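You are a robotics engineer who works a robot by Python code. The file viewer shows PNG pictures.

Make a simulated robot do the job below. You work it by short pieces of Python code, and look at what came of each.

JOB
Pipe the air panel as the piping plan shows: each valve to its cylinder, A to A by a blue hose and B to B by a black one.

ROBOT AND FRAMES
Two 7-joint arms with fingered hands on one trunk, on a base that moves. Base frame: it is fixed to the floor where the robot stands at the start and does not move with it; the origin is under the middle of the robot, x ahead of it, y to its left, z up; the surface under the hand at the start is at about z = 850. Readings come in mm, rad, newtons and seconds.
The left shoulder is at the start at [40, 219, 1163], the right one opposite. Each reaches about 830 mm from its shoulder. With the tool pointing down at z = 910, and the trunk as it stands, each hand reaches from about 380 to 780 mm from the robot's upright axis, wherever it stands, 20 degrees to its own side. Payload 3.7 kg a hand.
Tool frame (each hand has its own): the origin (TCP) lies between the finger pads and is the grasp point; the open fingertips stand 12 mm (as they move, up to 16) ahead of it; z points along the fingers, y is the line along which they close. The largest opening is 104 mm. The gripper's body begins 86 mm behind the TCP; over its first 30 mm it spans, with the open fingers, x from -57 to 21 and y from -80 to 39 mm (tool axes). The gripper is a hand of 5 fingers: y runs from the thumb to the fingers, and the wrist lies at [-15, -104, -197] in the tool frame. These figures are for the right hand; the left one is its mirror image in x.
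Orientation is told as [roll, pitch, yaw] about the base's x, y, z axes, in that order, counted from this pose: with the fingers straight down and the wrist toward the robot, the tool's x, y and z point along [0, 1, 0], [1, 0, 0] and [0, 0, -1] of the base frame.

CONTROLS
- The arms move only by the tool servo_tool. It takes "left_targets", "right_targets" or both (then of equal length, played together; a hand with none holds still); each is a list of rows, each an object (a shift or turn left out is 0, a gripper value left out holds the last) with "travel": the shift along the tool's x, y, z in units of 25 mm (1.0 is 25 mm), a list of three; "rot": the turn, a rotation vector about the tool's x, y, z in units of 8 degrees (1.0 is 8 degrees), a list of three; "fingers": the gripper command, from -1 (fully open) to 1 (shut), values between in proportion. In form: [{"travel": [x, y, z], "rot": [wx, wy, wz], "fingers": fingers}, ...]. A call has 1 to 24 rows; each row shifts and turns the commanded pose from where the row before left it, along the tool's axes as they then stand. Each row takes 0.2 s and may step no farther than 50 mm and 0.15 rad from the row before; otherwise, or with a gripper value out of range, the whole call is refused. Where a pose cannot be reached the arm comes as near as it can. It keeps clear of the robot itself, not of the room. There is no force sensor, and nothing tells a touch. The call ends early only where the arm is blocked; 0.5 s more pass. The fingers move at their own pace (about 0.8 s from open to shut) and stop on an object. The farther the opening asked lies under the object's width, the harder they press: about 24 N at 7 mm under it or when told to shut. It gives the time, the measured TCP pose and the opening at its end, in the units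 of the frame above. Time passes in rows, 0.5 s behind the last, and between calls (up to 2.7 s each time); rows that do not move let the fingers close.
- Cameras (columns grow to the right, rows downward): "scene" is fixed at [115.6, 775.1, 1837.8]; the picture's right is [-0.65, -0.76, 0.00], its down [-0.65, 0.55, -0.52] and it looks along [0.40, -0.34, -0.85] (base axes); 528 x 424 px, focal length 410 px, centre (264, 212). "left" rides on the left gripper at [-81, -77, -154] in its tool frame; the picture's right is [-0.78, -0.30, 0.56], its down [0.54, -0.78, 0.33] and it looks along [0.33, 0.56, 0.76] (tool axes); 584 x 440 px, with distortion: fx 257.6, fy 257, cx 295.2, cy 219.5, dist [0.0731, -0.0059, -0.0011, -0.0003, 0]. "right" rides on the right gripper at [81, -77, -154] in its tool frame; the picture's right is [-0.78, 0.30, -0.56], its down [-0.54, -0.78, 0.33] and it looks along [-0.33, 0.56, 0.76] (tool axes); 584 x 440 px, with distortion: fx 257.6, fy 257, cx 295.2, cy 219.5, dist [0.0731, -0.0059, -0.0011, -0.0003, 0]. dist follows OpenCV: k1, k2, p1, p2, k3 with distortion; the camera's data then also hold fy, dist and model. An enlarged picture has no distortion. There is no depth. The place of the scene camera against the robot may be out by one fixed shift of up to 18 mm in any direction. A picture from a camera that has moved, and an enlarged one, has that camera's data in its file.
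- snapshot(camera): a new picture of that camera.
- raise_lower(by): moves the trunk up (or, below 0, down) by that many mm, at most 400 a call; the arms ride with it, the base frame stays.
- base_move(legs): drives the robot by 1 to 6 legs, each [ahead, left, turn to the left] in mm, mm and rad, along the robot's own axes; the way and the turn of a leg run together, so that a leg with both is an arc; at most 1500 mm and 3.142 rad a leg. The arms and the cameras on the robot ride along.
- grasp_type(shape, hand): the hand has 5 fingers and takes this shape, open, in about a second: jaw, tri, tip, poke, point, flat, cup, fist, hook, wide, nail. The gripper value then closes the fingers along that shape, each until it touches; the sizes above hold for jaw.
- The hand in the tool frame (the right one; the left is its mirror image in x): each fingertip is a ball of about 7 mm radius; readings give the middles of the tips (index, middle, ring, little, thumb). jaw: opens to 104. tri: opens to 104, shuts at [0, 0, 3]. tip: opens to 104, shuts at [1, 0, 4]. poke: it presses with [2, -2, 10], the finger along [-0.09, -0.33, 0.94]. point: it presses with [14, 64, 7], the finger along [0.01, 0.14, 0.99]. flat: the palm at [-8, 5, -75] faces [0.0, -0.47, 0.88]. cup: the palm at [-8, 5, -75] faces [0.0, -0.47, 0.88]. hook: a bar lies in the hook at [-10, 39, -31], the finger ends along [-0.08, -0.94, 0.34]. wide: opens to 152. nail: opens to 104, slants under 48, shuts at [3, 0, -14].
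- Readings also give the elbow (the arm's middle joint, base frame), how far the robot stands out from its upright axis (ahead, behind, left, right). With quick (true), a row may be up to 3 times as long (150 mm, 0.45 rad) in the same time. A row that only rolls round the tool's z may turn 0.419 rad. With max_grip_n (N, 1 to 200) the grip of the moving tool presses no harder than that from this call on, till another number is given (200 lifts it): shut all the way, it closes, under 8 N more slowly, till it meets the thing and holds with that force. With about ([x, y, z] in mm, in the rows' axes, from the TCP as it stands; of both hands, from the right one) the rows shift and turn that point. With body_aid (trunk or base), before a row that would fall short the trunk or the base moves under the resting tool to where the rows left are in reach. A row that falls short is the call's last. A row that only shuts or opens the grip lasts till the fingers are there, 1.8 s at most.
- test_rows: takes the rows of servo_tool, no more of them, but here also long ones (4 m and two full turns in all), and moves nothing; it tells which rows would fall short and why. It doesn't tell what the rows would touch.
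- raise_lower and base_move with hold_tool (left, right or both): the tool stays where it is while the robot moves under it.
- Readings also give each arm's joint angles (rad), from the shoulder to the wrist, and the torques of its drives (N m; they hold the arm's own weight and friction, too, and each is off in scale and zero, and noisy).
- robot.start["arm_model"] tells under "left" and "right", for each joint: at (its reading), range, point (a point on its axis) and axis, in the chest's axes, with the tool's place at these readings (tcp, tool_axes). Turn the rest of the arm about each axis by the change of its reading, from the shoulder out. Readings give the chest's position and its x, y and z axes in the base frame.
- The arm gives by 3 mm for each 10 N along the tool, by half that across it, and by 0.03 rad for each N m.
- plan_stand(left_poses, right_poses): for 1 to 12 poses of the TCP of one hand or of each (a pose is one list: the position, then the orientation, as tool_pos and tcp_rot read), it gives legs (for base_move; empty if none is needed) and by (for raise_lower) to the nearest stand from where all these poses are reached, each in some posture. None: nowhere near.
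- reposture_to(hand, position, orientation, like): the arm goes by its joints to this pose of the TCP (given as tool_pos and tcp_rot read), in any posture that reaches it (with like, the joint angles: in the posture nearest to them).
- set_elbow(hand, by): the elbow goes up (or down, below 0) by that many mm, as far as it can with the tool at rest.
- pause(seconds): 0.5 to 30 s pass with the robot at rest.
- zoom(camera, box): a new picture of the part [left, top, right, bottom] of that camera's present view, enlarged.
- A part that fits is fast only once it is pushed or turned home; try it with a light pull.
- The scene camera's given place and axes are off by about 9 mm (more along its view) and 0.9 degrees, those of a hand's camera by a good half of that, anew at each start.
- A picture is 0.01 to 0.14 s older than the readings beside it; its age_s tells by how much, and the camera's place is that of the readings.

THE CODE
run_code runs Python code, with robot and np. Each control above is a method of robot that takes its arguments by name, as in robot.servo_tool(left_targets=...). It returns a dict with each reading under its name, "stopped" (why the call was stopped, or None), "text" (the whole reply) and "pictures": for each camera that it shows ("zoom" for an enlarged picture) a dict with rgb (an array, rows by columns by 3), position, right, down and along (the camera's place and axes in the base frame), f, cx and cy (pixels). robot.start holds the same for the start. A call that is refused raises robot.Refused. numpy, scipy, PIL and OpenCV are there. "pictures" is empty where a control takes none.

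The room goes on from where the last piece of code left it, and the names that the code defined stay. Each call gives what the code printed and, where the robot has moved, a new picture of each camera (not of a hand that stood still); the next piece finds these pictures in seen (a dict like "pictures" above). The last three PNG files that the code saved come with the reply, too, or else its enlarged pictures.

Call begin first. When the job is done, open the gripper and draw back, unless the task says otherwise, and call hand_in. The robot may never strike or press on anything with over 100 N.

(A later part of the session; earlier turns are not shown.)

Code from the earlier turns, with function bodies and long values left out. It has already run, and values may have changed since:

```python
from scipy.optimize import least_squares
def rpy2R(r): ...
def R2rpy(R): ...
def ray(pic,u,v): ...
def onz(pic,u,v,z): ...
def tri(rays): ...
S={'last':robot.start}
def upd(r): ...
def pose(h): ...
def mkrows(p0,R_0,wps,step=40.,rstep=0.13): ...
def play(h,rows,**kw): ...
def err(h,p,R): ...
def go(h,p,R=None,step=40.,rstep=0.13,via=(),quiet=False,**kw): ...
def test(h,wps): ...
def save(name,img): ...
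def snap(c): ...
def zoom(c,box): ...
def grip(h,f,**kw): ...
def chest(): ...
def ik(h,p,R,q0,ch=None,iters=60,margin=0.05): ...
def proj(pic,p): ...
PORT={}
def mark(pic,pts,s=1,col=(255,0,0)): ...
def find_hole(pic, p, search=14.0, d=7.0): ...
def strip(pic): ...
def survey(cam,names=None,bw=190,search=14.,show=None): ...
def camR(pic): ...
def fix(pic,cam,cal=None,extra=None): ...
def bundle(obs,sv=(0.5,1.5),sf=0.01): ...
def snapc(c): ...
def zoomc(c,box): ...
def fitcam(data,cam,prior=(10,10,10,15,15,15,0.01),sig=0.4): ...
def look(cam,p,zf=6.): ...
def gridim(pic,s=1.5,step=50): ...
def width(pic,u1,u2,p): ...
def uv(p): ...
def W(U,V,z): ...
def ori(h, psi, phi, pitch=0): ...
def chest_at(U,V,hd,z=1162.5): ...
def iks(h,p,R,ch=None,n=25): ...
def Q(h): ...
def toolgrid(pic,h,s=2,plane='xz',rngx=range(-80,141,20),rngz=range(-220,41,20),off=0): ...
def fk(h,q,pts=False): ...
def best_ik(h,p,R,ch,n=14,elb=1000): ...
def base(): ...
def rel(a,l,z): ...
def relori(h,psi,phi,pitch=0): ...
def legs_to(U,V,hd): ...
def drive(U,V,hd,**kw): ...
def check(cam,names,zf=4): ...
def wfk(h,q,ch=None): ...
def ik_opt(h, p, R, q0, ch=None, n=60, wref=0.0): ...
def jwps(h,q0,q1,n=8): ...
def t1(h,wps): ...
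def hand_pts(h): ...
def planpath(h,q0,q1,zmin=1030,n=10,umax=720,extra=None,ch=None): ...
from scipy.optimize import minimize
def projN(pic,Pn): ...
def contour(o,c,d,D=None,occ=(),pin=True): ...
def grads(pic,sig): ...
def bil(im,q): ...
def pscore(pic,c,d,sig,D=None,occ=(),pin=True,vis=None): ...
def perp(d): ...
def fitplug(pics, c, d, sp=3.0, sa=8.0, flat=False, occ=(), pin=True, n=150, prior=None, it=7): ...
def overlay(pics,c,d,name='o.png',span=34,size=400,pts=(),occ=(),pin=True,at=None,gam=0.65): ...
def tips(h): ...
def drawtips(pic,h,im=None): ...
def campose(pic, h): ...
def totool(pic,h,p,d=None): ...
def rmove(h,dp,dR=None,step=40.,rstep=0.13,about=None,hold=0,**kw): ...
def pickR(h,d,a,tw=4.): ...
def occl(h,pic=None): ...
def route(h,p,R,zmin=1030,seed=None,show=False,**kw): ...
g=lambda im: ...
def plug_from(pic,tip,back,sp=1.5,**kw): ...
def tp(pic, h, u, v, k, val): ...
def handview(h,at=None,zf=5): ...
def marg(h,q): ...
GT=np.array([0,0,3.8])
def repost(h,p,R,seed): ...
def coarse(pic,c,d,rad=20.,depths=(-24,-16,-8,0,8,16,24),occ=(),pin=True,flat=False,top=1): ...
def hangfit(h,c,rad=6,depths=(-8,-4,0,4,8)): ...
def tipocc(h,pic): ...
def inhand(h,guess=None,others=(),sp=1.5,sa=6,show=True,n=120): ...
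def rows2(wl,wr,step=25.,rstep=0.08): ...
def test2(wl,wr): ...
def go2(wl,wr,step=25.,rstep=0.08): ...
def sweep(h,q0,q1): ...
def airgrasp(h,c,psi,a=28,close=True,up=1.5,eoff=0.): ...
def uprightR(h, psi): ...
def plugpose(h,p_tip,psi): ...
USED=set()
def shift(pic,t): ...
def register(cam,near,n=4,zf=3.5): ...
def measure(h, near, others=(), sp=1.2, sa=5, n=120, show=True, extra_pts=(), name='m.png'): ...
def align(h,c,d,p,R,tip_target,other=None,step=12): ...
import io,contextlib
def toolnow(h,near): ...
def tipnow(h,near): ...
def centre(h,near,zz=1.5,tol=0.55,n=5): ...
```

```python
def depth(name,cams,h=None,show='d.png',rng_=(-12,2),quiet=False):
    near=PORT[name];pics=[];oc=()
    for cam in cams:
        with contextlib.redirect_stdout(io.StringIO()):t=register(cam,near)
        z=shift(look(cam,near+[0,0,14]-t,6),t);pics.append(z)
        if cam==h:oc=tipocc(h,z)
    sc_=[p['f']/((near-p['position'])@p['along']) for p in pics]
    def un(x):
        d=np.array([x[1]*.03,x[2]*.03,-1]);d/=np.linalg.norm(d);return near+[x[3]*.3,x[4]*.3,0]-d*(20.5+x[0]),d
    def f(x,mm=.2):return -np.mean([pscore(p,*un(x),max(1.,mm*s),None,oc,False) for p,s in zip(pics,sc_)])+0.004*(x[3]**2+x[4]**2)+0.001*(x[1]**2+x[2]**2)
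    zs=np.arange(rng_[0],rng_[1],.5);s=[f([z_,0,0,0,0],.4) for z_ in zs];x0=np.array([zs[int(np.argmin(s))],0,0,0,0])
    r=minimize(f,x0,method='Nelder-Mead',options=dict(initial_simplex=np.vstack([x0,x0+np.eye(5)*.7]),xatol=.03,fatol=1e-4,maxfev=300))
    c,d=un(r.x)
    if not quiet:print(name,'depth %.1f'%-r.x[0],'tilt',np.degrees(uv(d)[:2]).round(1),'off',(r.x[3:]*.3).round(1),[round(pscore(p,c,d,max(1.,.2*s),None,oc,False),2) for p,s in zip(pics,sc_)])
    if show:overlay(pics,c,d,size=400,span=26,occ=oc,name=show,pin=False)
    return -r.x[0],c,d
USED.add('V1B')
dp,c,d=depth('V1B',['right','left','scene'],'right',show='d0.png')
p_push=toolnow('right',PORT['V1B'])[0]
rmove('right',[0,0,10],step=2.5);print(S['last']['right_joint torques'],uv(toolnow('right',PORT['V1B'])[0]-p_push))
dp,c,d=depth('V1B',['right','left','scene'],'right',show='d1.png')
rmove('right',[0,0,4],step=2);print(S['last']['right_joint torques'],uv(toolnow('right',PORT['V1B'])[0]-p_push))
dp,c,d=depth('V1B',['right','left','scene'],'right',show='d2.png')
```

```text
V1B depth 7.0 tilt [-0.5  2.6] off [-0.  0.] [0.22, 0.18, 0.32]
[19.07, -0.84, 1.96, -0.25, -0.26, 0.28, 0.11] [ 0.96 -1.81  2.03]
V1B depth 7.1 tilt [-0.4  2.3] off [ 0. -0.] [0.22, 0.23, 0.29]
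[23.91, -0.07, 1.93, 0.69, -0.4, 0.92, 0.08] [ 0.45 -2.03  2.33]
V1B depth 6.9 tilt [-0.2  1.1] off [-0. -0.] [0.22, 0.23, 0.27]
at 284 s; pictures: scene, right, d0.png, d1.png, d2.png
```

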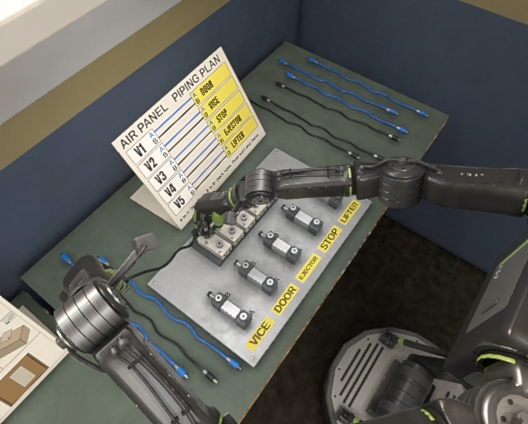

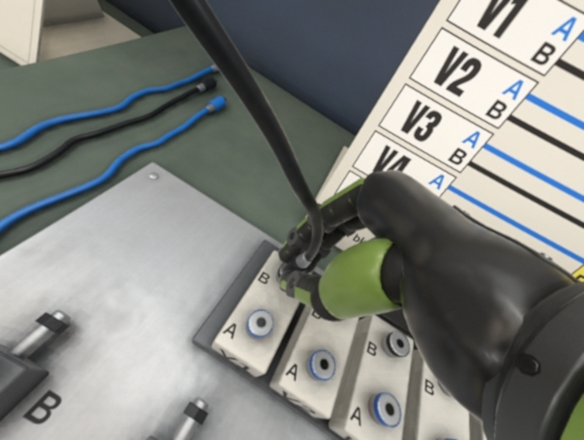

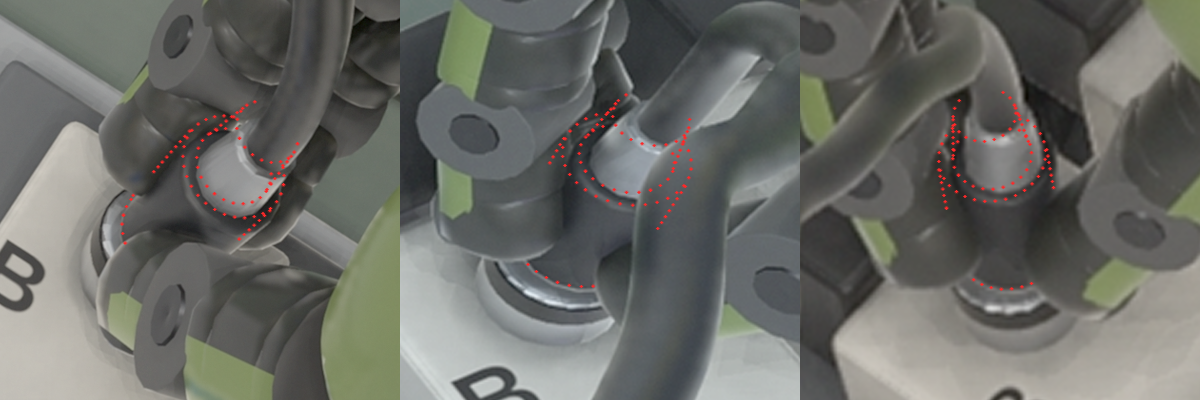

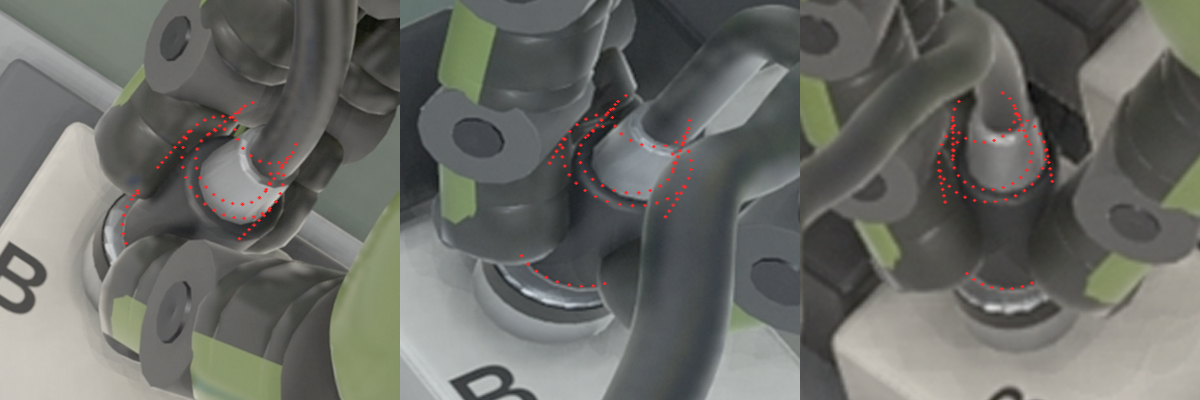

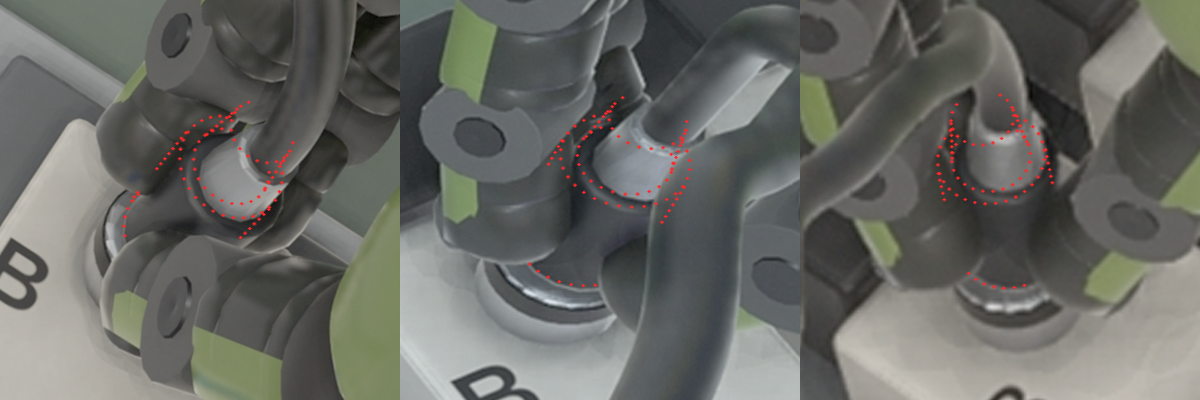

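```python
rmove('right',[0,0,-3]);grip('right',0.35)
p,R=pose('right');rmove('right',W(0,-25,25),step=12);rmove('right',W(-10,-60,40),step=20)
Rv=ori('right',20,-15,-15)
pv=W(650,330,975);print(t1('right',[(pv,Rv)]))
dp,c,d=depth('V1B',['right','left','scene'],None,show='d0.png')
```

```text
every row is in reach
V1B depth 8.0 tilt [2.3 2.9] off [ 0.  -0.2] [0.42, 0.38, 0.41]
at 293 s; pictures: scene, right, d0.png
```

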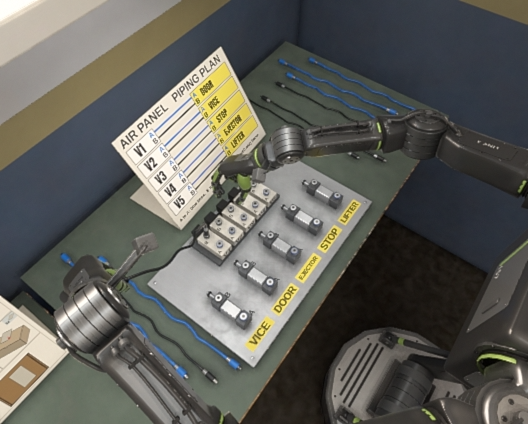

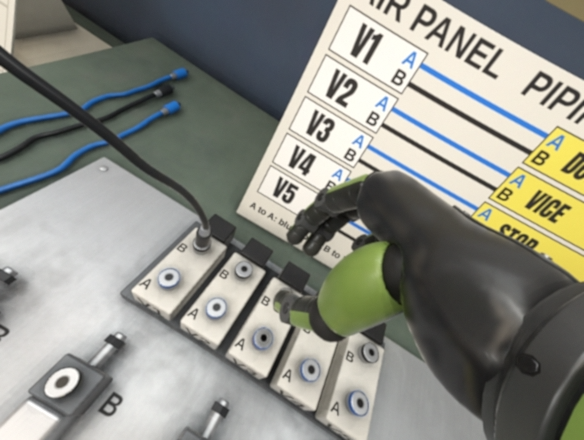

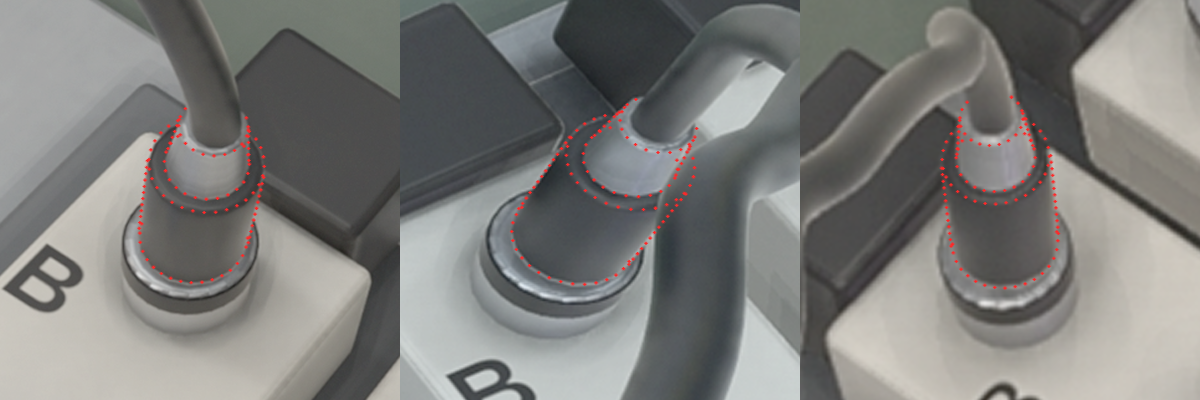

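```python
Rv=ori('right',15,0,-55);pv=W(640,290,975)
print(t1('right',[(W(640,290,1010),Rv),(pv,Rv)]));q,ok=ik('right',pv,Rv,Q('right'));print(ok,q,[uv(j).round() for j in wfk('right',q)[2][3:]])
```

```text
every row is in reach
True [ 0.92  0.36 -1.38  1.49 -0.74 -0.85  1.74] [array([ 285.,  -33., 1045.]), array([ 341.,   41., 1024.]), array([ 430.,  218., 1003.]), array([ 483.,  232., 1005.])]
at 296 s; pictures: scene
```

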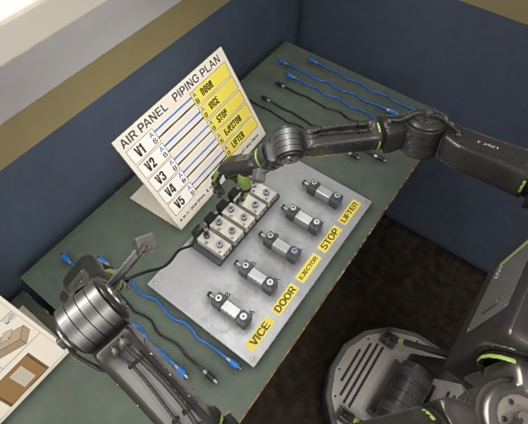

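```python
go('right',pv,Rv,via=[(W(640,290,1010),Rv)],step=25,rstep=0.1)
t=register('right',PORT['V1B']);z=shift(look('right',PORT['V1B']+[0,0,12],6),t);print(uv(z['position']))
overlay([z],c,None,size=700,span=30,name='t0.png')
dp,c,d=depth('V1B',['right','left','scene'],None,show='d0.png')
```

```text
right at [555.3 430.3 977.6] err [ 0.27 -0.13 -2.6 ] [-0.31  0.1   0.2 ] w 35.9
 reg right [0.18 0.89 0.84] ['V1A', 'V2B', 'V2A', 'V3B'] res 0.13
[448.95 329.37 999.  ]
V1B depth 8.0 tilt [1.9 2.1] off [-0.  -0.4] [0.44, 0.39, 0.43]
at 303 s; pictures: scene, right, t0.png, d0.png
```

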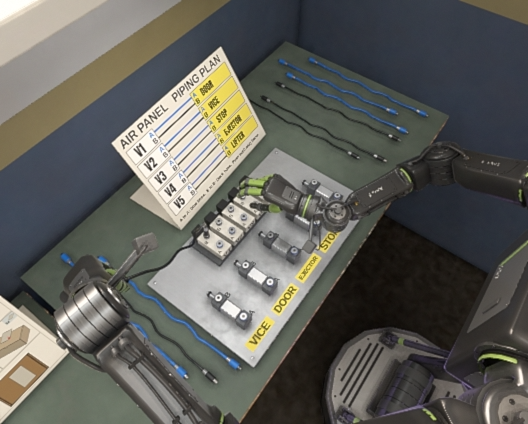

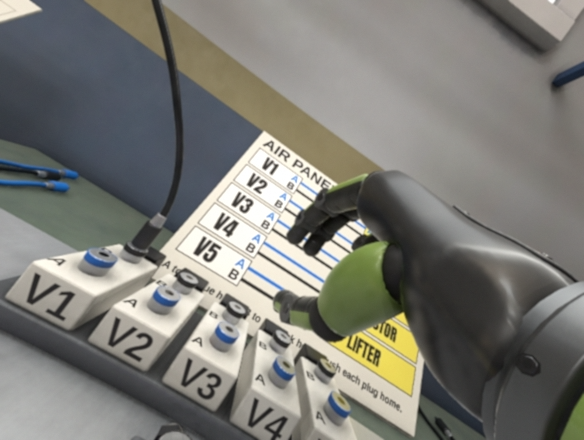

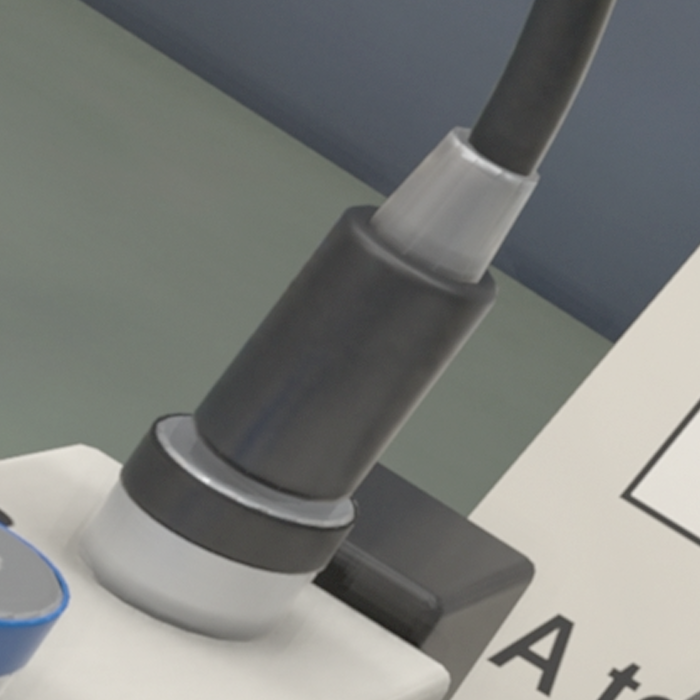

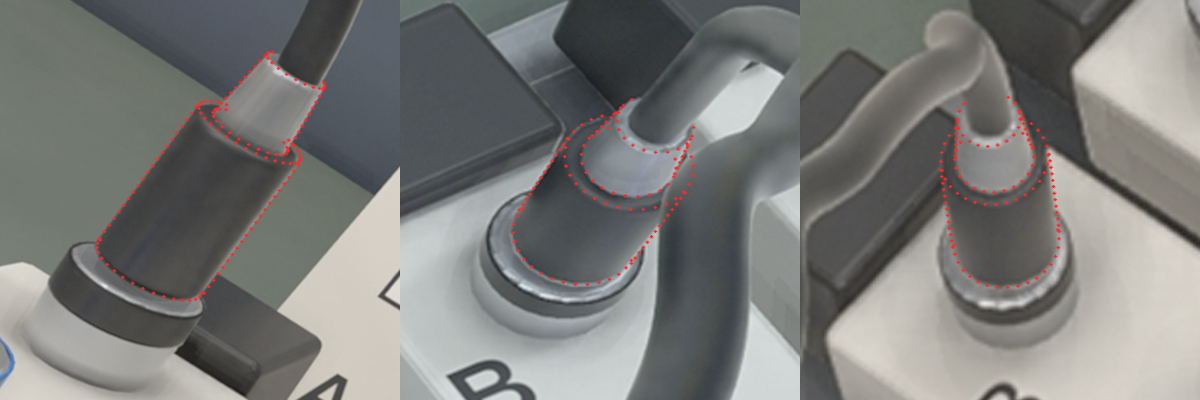

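```python
c_in=c.copy();RI=ori('right',10,20)
e=RI@np.array([np.cos(np.radians(20)),0,np.sin(np.radians(20))])
go('right',c_in+[0,0,25]-e*45-RI@GT,RI,via=[(W(640,290,1010),Rv)],step=30)
p,R=toolnow('right',PORT['V1B']);rmove('right',c_in+[0,0,4]-e*20-(p+R@GT),step=12)
p,R=toolnow('right',PORT['V1B']);rmove('right',c_in+[0,0,4]-(p+R@GT),step=8)
p,R=toolnow('right',PORT['V1B']);off=c_in+[0,0,4]-(p+R@GT);print(uv(off));rmove('right',off-R[:,1]*1.2)
grip('right',1.0,max_grip_n=24);upd(robot.pause(seconds=0.7));print(S['last']['right_grip_width'],S['last']['right_joint torques'])
p0,R=toolnow('right',PORT['V1B'])
for i in range(4):
    rmove('right',W(0,-0.6,-4),step=2);p,R=toolnow('right',PORT['V1B']);print(uv(p-p0),S['last']['right_joint torques'])
z=handview('right',GT,6);save('t0.png',g(z['rgb']))
rmove('right',W(0,2.4,16),step=4);print(uv(toolnow('right',PORT['V1B'])[0]-p0),S['last']['right_joint torques'])
grip('right',0.35)
rmove('right',W(0,-25,25),step=12);rmove('right',W(-10,-60,40),step=20)
go('right',pv,Rv,via=[(W(640,290,1010),Rv)],step=25,rstep=0.1)
dp,c,d=depth('V1B',['right','left','scene'],None,show='d0.png')
```

```text
right at [593.9 513.7 950.8] err [-3.23 -2.02  1.19] [ 0.02 -0.18 -0.23] w 35.9
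[-0.95 19.7  -0.24]
0.0 [20.98, -1.13, 0.66, -6.31, 0.11, 0.56, 0.03]
[-0.01 -0.37 -4.07] [20.42, -0.96, 0.71, -6.5, 0.07, 0.54, 0.07]
[-0.5  -0.96 -8.  ] [20.59, -0.78, 1.02, -5.99, 0.17, 0.53, 0.09]
[ -1.12  -1.17 -12.08] [21.17, -2.57, 0.9, -5.89, 0.25, 0.8, 0.14]
[ -0.99  -1.35 -12.79] [17.87, -1.1, 1.57, -4.97, 0.07, 0.21, -0.1]
[-1.48  0.51  0.39] [20.65, -1.37, 1.61, -6.72, 0.15, 0.47, 0.04]
right at [553.1 431.4 975.5] err [ 2.47 -1.23 -0.5 ] [-0.18 -0.16  0.08] w 31.5
V1B depth 10.5 tilt [ 2.8 -0.9] off [-0.4 -0.1] [0.16, 0.44, 0.35]
at 327 s; pictures: scene, right, t0.png, d0.png
```

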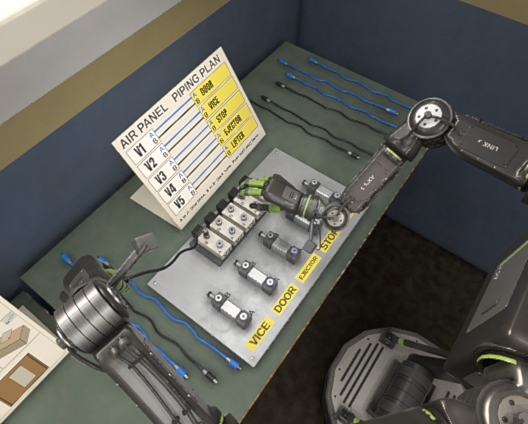

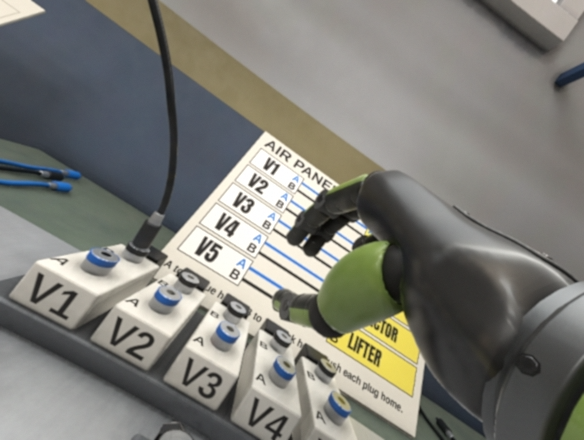

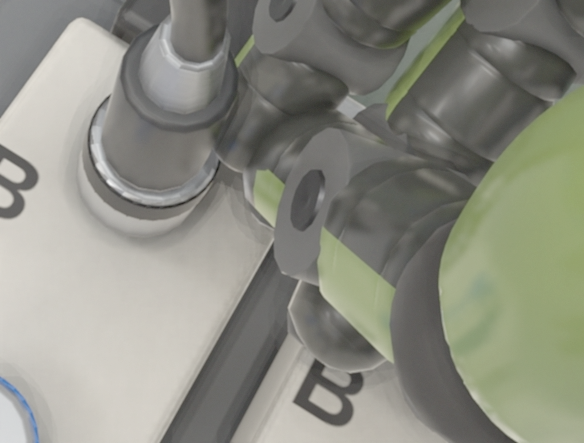

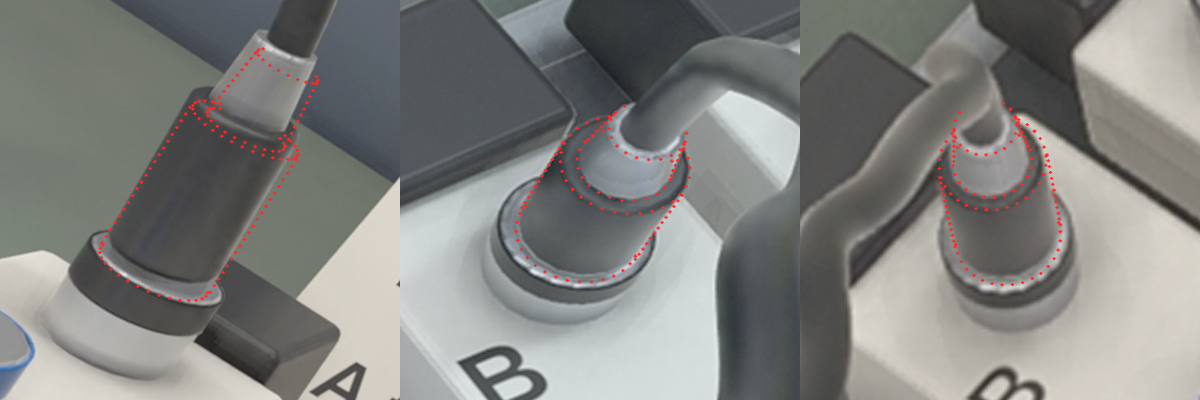

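```python
STD=('time','left_','right_','trunk travel','robot x','stands out','chest ','left joints allow','right joints allow')
def upd(r):
    if 'left_tool_pos' in r: S['last']=r
    ex=[l for l in r['text'].split('\n') if l and not l.startswith(STD)]
    S['warn']=ex
    if ex:print('  !!',' | '.join(ex)[:400])
    return r
def play(h,rows,**kw):
    r=None
    for i in range(0,len(rows),24):
        r=upd(robot.servo_tool(**{h+'_targets':rows[i:i+24]},**kw))
        if r['stopped'] or any('short' in w for w in S['warn']):
            raise RuntimeError('move ended early: %s %s'%(r['stopped'],S['warn']))
    return r
print(Q('right'),S['last']['right_elbow'])
tgt=c_in+[0,0,4]-RI@GT
print(t1('right',[(W(640,290,1010),Rv),(tgt-e*45+[0,0,20],RI),(tgt,RI)]))
for V_ in(276,330,400):
  for z_ in(1227,1150):
    q,ok=ik_opt('right',tgt,RI,[1.2,0.1,-1.1,1.0,1.0,-.9,.8],chest_at(0,V_,0,z_));print(V_,z_,ok,q)
```

```text
[ 1.45  0.26 -2.15  1.51 -0.45 -1.18  2.27] [335.5, 70.6, 1175.2]
right hand would fall short: row 3 (row 3: the arm is stretched; short by 33.0 mm and 0.0 rad; the last pose is in reach with the trunk moved by -100.0 mm; with body_aid the robot looks for a place from which the rows are in reach
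276 1227 False [ 1.32 -0.33 -1.17  0.19  1.14 -0.69  0.42]
276 1150 False [ 1.46 -0.35 -1.16  0.16  1.2  -0.82  0.41]
330 1227 True [ 1.34 -0.12 -1.47  0.45  1.38 -0.7   0.5 ]
330 1150 True [ 1.46 -0.05 -1.46  0.61  1.36 -0.83  0.62]
400 1227 True [ 1.27  0.12 -1.3   0.73  1.21 -0.78  0.52]
400 1150 True [ 1.4   0.16 -1.33  0.83  1.27 -0.9   0.6 ]
at 327 s; pictures: scene
```

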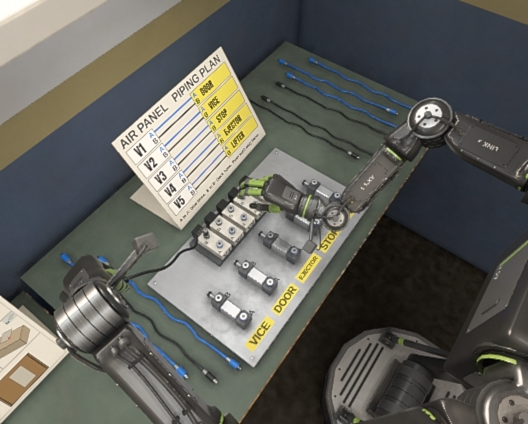

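```python
go('right',W(620,280,1020),RI,step=25)
drive(40,400,0,hold_tool='both');print(Q('right'),Q('left'))
c_in=PORT['V1B']+[0,0,12.5]
go('right',c_in+[0,0,25]-e*45-RI@GT,RI,step=30)
p,R=toolnow('right',PORT['V1B']);rmove('right',c_in+[0,0,4]-e*20-(p+R@GT),step=12)
p,R=toolnow('right',PORT['V1B']);rmove('right',c_in+[0,0,4]-R[:,1]*1.2-(p+R@GT),step=8)
p,R=toolnow('right',PORT['V1B']);off=c_in+[0,0,4]-R[:,1]*1.2-(p+R@GT);print(uv(off))
if np.linalg.norm(off)>0.7:rmove('right',off)
z=handview('right',GT,6);save('t0.png',g(z['rgb']));print(Q('right'))
```

```text
right at [ 540.9  416.3 1024. ] err [-2.48 -0.49 -4.  ] [ 0.12  0.17 -0.06] w 31.5
base [ 37.8  404.12] 0.4 None
[ 1.98  0.65 -2.27  1.62  1.59 -0.43  0.96] [ 1.53  0.89 -1.04  1.54  1.34 -1.4   0.68]
right at [591.8 514.3 951.8] err [-0.8  -1.64  0.2 ] [ 0.09  0.1  -0.23] w 31.5
[-0.69 -0.23 -0.6 ]
[ 1.6   0.24 -2.08  1.11  1.52 -0.44  0.98]
at 337 s; pictures: scene, right, t0.png
```

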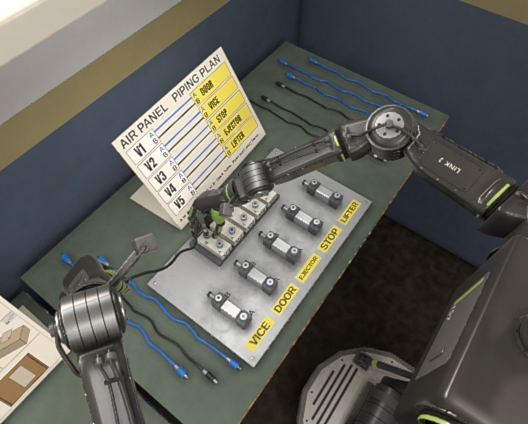

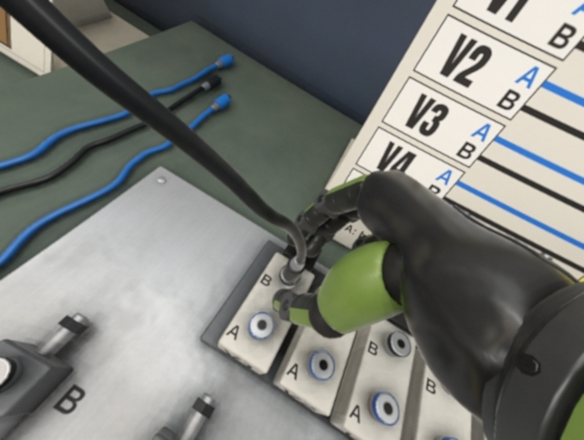

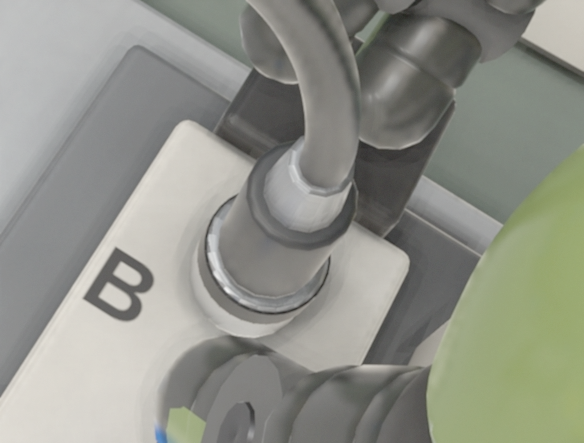

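```python
grip('right',1.0,max_grip_n=20);upd(robot.pause(seconds=0.7));print(S['last']['right_grip_width'],S['last']['right_joint torques'])
p0,R=toolnow('right',PORT['V1B']);ims=[handview('right',GT,6)['rgb'][:,92:492]]
def tn(h,near):
    p,R=toolnow(h,near);return p+R@GT
g0=tn('right',PORT['V1B'])
if S['last']['right_grip_width']>2:
  for i in range(4):
    rmove('right',W(0,-0.5,-3.5),step=2);print(uv(tn('right',PORT['V1B'])-g0),S['last']['right_joint torques'])
  ims.append(handview('right',GT,6)['rgb'][:,92:492])
  rmove('right',W(0,2,14),step=4);print('relaxed',uv(tn('right',PORT['V1B'])-g0),S['last']['right_joint torques'])
  ims.append(handview('right',GT,6)['rgb'][:,92:492])
  for i in range(2):
    rmove('right',W(0,0.3,2.5),step=2);print(uv(tn('right',PORT['V1B'])-g0),S['last']['right_joint torques'])
  ims.append(handview('right',GT,6)['rgb'][:,92:492])
save('t0.png',g(np.hstack(ims)))
```

```text
5.1 [22.56, 0.17, 5.52, -2.62, -0.07, 0.95, 0.18]
[ 0.06 -0.77 -0.71] [18.47, -0.35, 3.4, -1.63, -0.01, 0.23, 0.06]
[ 0.65 -2.14 -1.24] [14.51, -0.76, 2.91, -1.62, -0.06, -0.11, 0.02]
[ 0.83 -2.09 -3.13] [13.57, -1.18, 2.56, -1.29, -0.04, -0.38, -0.21]
[ 1.07 -2.14 -3.35] [10.41, -1.04, 1.06, -1.48, 0.01, -0.81, -0.25]
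relaxed [-2.75 -1.29 -2.1 ] [22.83, -0.77, 5.59, -3.49, -0.1, 1.5, 0.1]
[-3.34 -2.19 -1.25] [24.48, -1.31, 6.54, -3.71, -0.05, 2.04, 0.31]
[-3.07 -1.66 -1.12] [26.92, -0.6, 7.6, -4.26, -0.09, 2.29, 0.29]
at 346 s; pictures: scene, right, t0.png
```

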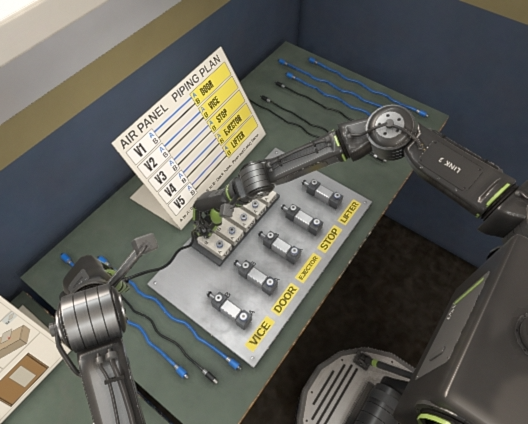

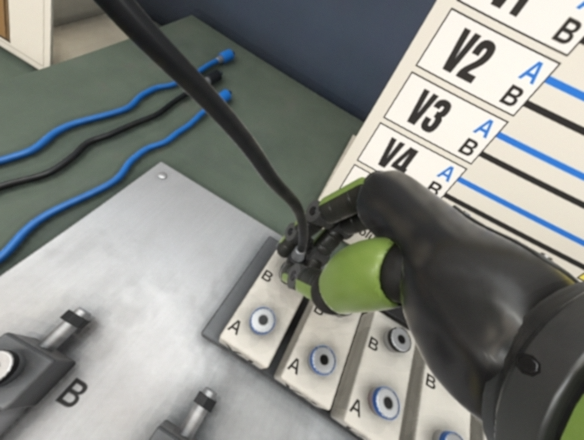

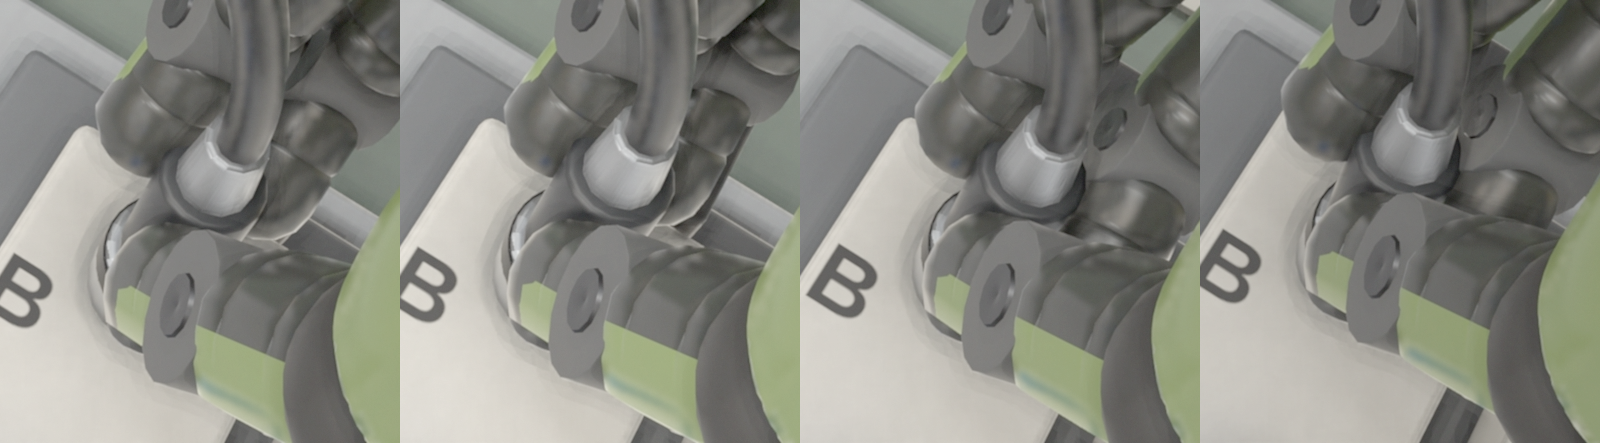

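```python
rmove('right',[0,0,-5]);grip('right',0.35,max_grip_n=10)
rmove('right',W(0,-25,25),step=12);rmove('right',W(-10,-60,40),step=20)
go('right',pv,Rv,via=[(W(640,290,1010),Rv)],step=25,rstep=0.1)
t=register('right',PORT['V1B']);z=shift(look('right',PORT['V1B']+[0,0,12],6),t);print(uv(z['position']))
overlay([z],c_in,None,size=600,span=30,name='t0.png')
dp,c,d=depth('V1B',['right','left','scene'],None,show='d0.png',rng_=(-10,-5))
```

```text
right at [555.4 429.9 974.7] err [0.17 0.27 0.3 ] [-0.1  -0.37  0.21] w 35.5
 reg right [-1.55  0.36  0.36] ['V1A', 'V2B', 'V2A', 'V3B'] res 0.09
[449.74 328.53 997.23]
V1B depth 8.9 tilt [ 0.4 -4.4] off [0.2 0.2] [0.38, 0.4, 0.47]
at 355 s; pictures: scene, right, t0.png, d0.png
```

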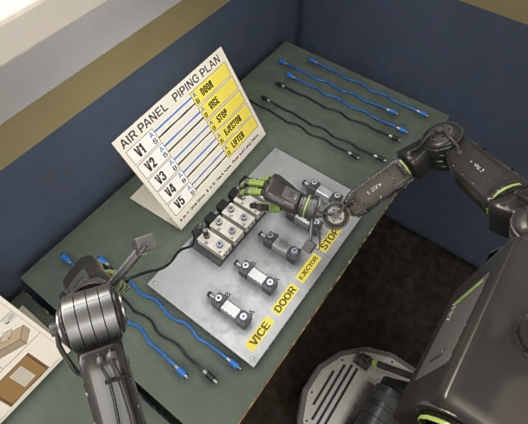

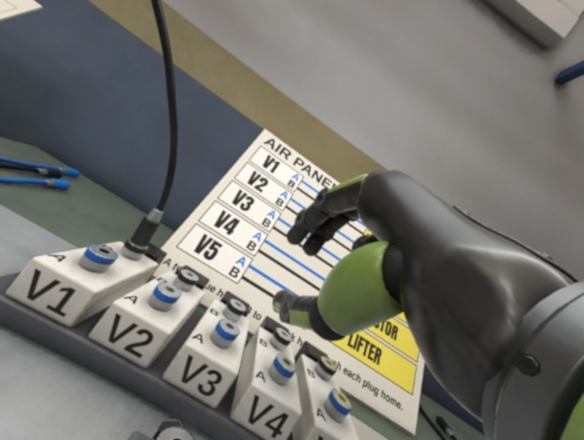

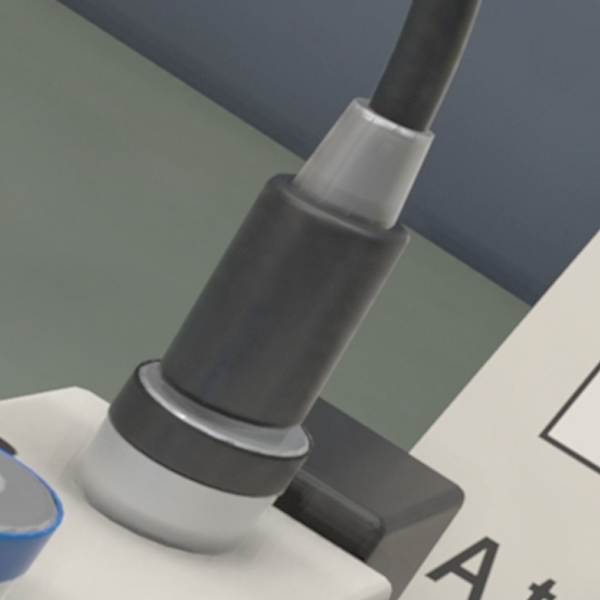

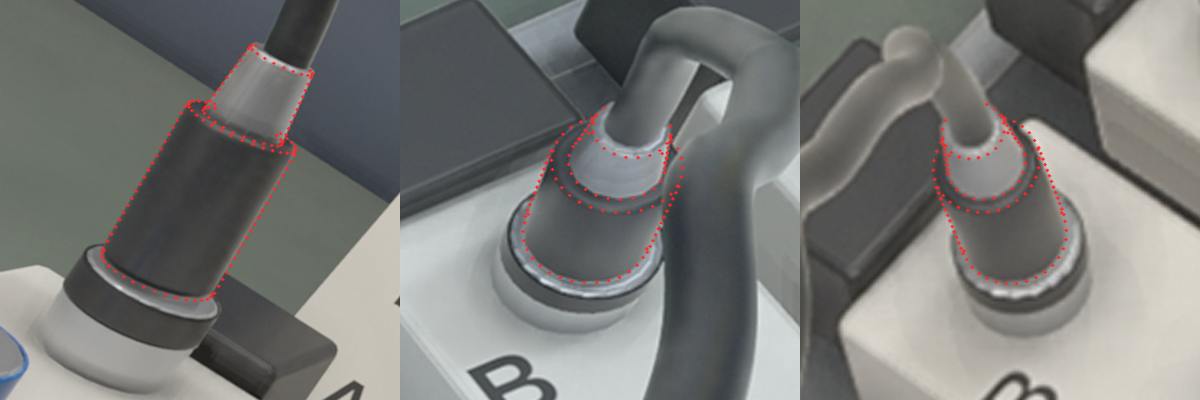

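```python
go('right',W(560,330,1120),ori('right',0,35),via=[(W(620,290,1030),Rv)],step=30)
go('left',W(590,660,1200),ori('left',0,30),step=15)
lp,rp,sp_=snapc('left'),snapc('right'),zoomc('scene',[60,170,250,322])
save('t.png',g(sp_['rgb']))
```

```text
right at [ 467.4  452.1 1120.1] err [ 1.09 -1.52 -0.1 ] [ 0.08  0.14 -0.09] w 35.5
left at [ 422.4  778.4 1197.6] err [-1.05  0.17  2.4 ] [ 0.08  0.02 -0.03] w 0.0
at 359 s; pictures: scene, right, left, t.png
```

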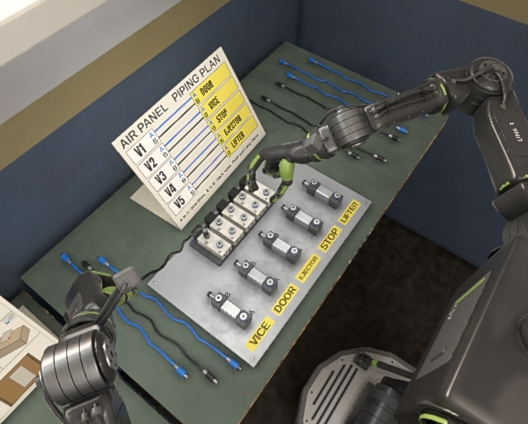

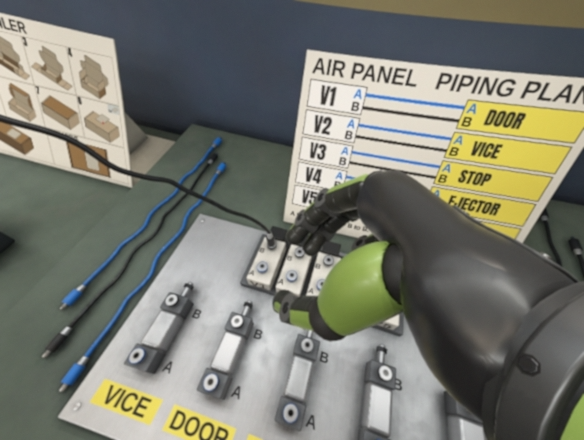

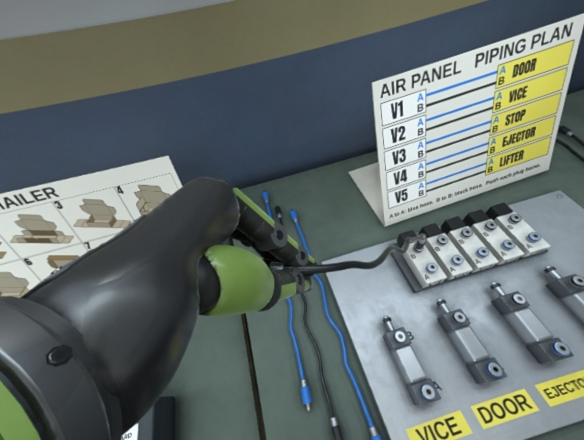

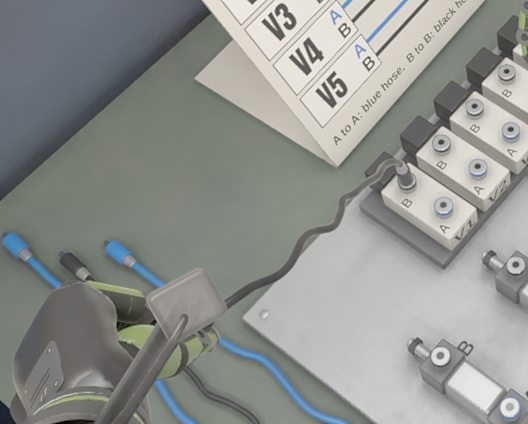

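```python
def dens(pl,n=12):
    pl=np.array(pl,float);return np.vstack([a_+(b_-a_)*t for a_,b_ in zip(pl[:-1],pl[1:]) for t in np.arange(n)/n]+[pl[-1]])
def curve3(pa,la,pb,lb):
    RB=[ray(pb,*q) for q in dens(lb)];out=[]
    for q in la:
        ra=ray(pa,*q);t=[tri([ra,rb]) for rb in RB];i=int(np.argmin([x[1][0] for x in t]));out.append((t[i][0],t[i][1][0]))
    return out
cv_=curve3(sp_,[(228,300),(255,283),(282,272),(298,250),(310,232),(335,225),(343,200),(365,182)],rp,[(0,120),(30,125),(70,140),(95,160),(130,174),(170,180),(200,197),(235,213),(262,225)])
pl,Rl=pose('left')
for p_,e_ in cv_:print(uv(p_),round(e_,1),np.linalg.norm(p_-pl).round())
```

```text
[ 627.18  621.65 1119.56] 0.0 94.0
[ 664.13  586.74 1033.09] 0.0 194.0
[ 595.98  591.86 1153.44] 0.1 81.0
[ 617.56  565.32 1113.94] 0.0 129.0
[ 644.4   538.03 1064.36] 0.3 188.0
[ 583.37  550.53 1169.9 ] 0.0 113.0
[695.4  471.86 956.97] 0.0 323.0
[ 629.71  488.18 1085.62] 0.0 208.0
at 359 s; pictures: none, as the robot has not moved
```

```python
def segdist(q,Pl):
    A,B=Pl[:-1],Pl[1:];D=B-A;t=np.clip(((q[:,None]-A)*D).sum(2)/((D*D).sum(1)+1e-9),0,1)
    V=q[:,None]-(A+t[...,None]*D);n=np.linalg.norm(V,axis=2);i=n.argmin(1);return V[np.arange(len(q)),i],i
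def fithose(a_,b_,views,N=16,init=None):
    X0=np.linspace(a_,b_,N+1)[1:-1] if init is None else init
    def res(x):
        X=np.vstack([a_,x.reshape(-1,3),b_]);out=[np.diff(X,2,axis=0).ravel()/6]
        L=np.linalg.norm(np.diff(X,axis=0),axis=1);out.append((L-L.mean())/3)
        for pic,pl_ in views:
            V,i=segdist(dens(pl_,2),projN(pic,X));out.append((V*(((X[i]-pic['position'])@pic['along'])/pic['f'])[:,None]).ravel()/1.5)
        return np.concatenate(out)
    s=least_squares(res,X0.ravel(),loss='soft_l1',max_nfev=60);return np.vstack([a_,s.x.reshape(-1,3),b_])
X=fithose(PORT['V1B']+[0,0,33],pl+Rl@[0,0,-5],[(sp_,[(228,300),(255,283),(282,272),(298,250),(310,232),(335,225),(343,200),(365,182),(390,162)]),(rp,[(0,120),(30,125),(70,140),(95,160),(130,174),(170,180),(200,197),(235,213),(262,225)]),(lp,[(315,270),(335,267),(355,264),(372,266),(385,257),(395,243),(410,236)])])
print(np.linalg.norm(np.diff(X,axis=0),axis=1).sum())
for x in X[::-1]:print(uv(x).round(),np.linalg.norm(x-pl).round())
```

```text
397.49014717084077
[ 591.  662. 1202.] 5.0
[ 586.  638. 1199.] 22.0
[ 585.  615. 1192.] 45.0
[ 585.  596. 1177.] 67.0
[ 592.  580. 1161.] 88.0
[ 603.  563. 1149.] 109.0
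[ 607.  549. 1132.] 130.0
[ 610.  538. 1112.] 150.0
[ 622.  528. 1092.] 171.0
[ 637.  519. 1074.] 193.0
[ 651.  509. 1055.] 215.0
[ 658.  496. 1034.] 241.0
[ 665.  479. 1015.] 267.0
[672. 461. 998.] 293.0
[678. 442. 981.] 319.0
[684. 423. 965.] 345.0
[686. 408. 944.] 370.0
at 359 s; pictures: none, as the robot has not moved
```

```python
def hoseR(h,tang):
    # tool x (index side) along the tangent, closing axis level
    t=uv(tang/np.linalg.norm(tang));phi=np.degrees(np.arcsin(t[2]));hd=np.degrees(np.arctan2(t[1],t[0]))
    return ori(h,hd-90 if h=='right' else hd+90,phi),phi,hd
hp=X[-6];tang=X[-5]-X[-7];Rh,phi,hd=hoseR('right',tang);print(phi,hd)
GH=np.array([0,0,-3.])
grip('right',-0.1)
wps=[(hp-Rh@[0,0,70],Rh),(hp-Rh@GH,Rh)];print(t1('right',wps))
go('right',*wps[0],step=25);go('right',*wps[1],step=12)
z=handview('right',GH,3);zl=look('left',hp,3);zs=look('scene',hp,5)
p,R=pose('right');overlay([z,zl,zs],p+R@GH,None,span=50,size=420,pts=[p+R@(GH+[k,0,0]) for k in(-20,0,20)])
```

```text
39.40538603534919 116.14766742385132
every row is in reach
right at [ 485.7  652.5 1202.8] err [-1.02  0.82  0.1 ] [-0.09 -0.    0.04] w 55.5
right at [ 454.8  688.2 1147.3] err [ 0.39  0.87 -0.8 ] [-0.02 -0.09  0.04] w 55.5
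at 368 s; pictures: scene, right, o.png
```

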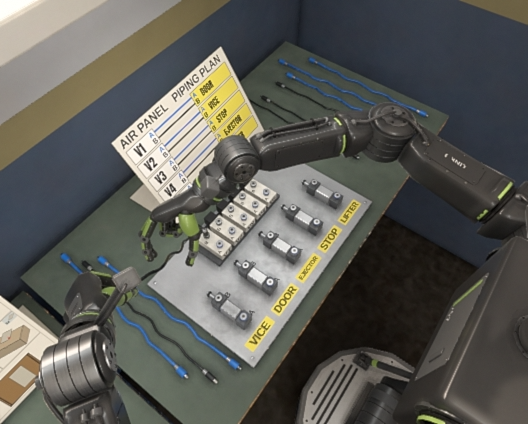

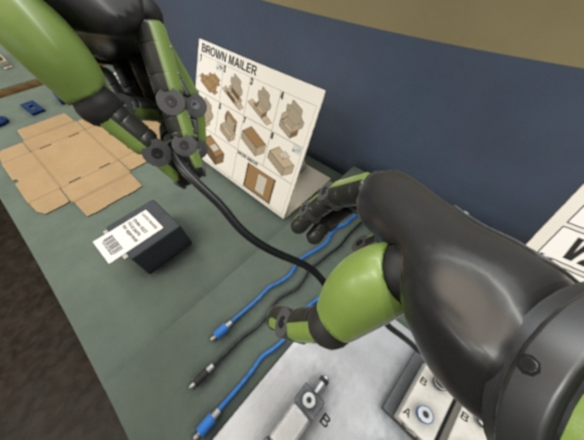

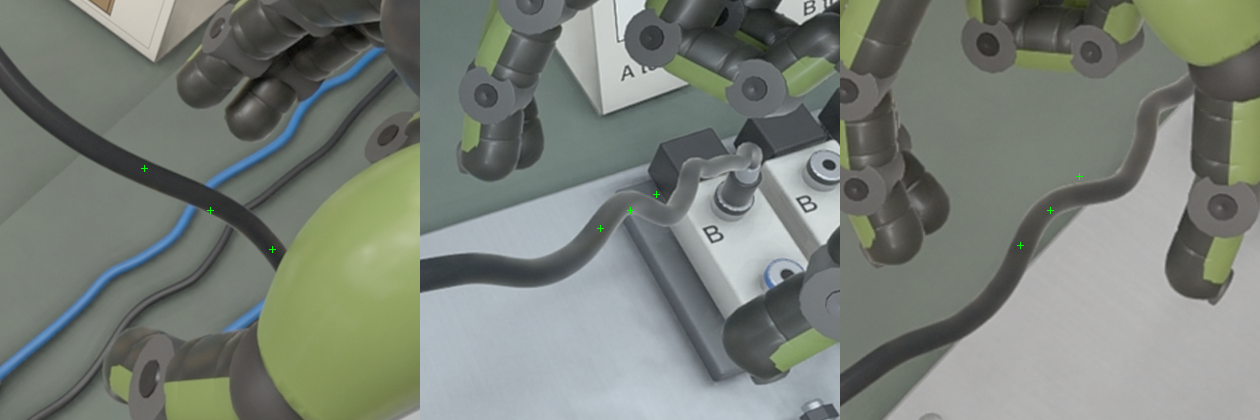

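```python
grip('right',0.6);grip('right',1.0,max_grip_n=7.5);upd(robot.pause(seconds=1.5));print(S['last']['right_grip_width'],S['last']['right_fingertips'])
z=handview('right',GH,4);save('t0.png',g(z['rgb']))
grip('left',-0.1,max_grip_n=10);p,R=pose('left');rmove('left',-R[:,2]*70,step=12)
```

```text
0.3 [[10.2, 3.4, 3.6], [-7.5, 4.6, 6.2], [-25.7, -5.1, -65.3], [-36.8, -5.1, -70.0], [0.5, -12.4, 4.3]]
at 375 s; pictures: scene, right, left, t0.png
```

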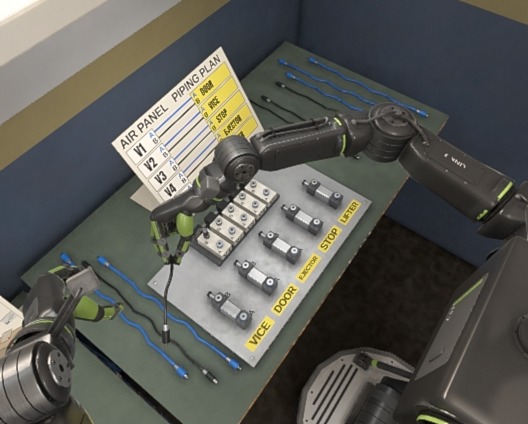

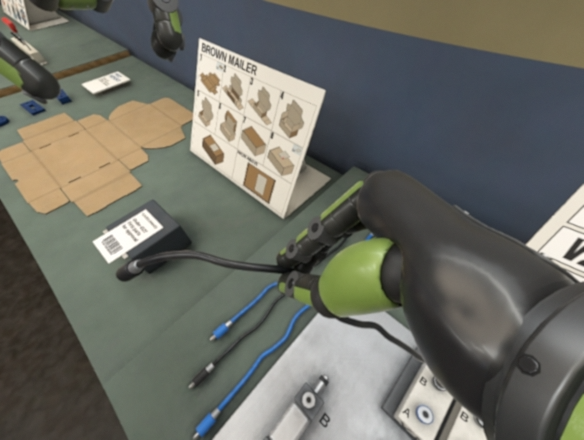

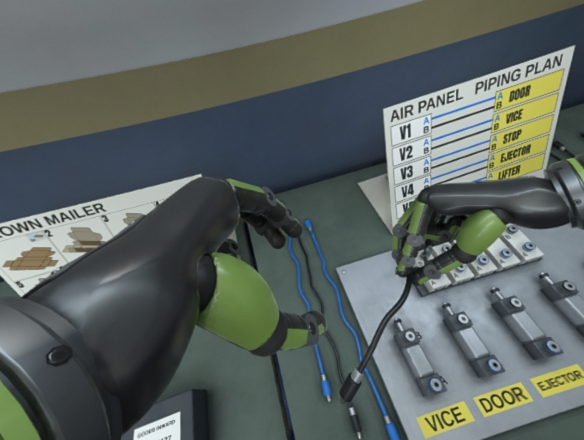

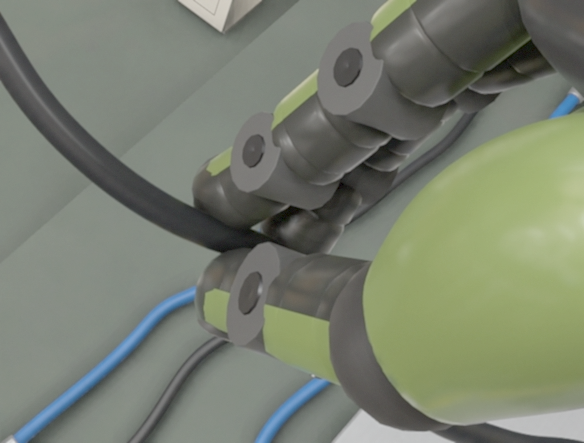

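```python
lp,rp,sp_=snapc('left'),snapc('right'),snapc('scene')
a_,e=tri([ray(lp,345,398),ray(rp,122,275),ray(sp_,167,342)]);b_,e2=tri([ray(lp,360,371),ray(rp,144,262),ray(sp_,165,326)]);print(uv(a_),e,uv(b_),e2)
c=(a_+b_)/2
pics=[look('left',c,6),look('right',c,6),look('scene',c,6)]
c,d,s=fitplug(pics,c,a_-b_,sp=3,sa=12);print(uv(c),uv(d),s);overlay(pics,c,d)
```

```text
[ 506.23  681.26 1121.57] [0.7016650342347891, 0.27365787563597194, 0.6056515461658629] [ 523.31  662.75 1138.71] [2.363664449030633, 2.5499923189093052, 2.242013706971443]
[ 516.13  677.15 1133.75] [-0.44  0.65 -0.61] [0.38, 0.46, 0.23]
at 376 s; pictures: o.png
```

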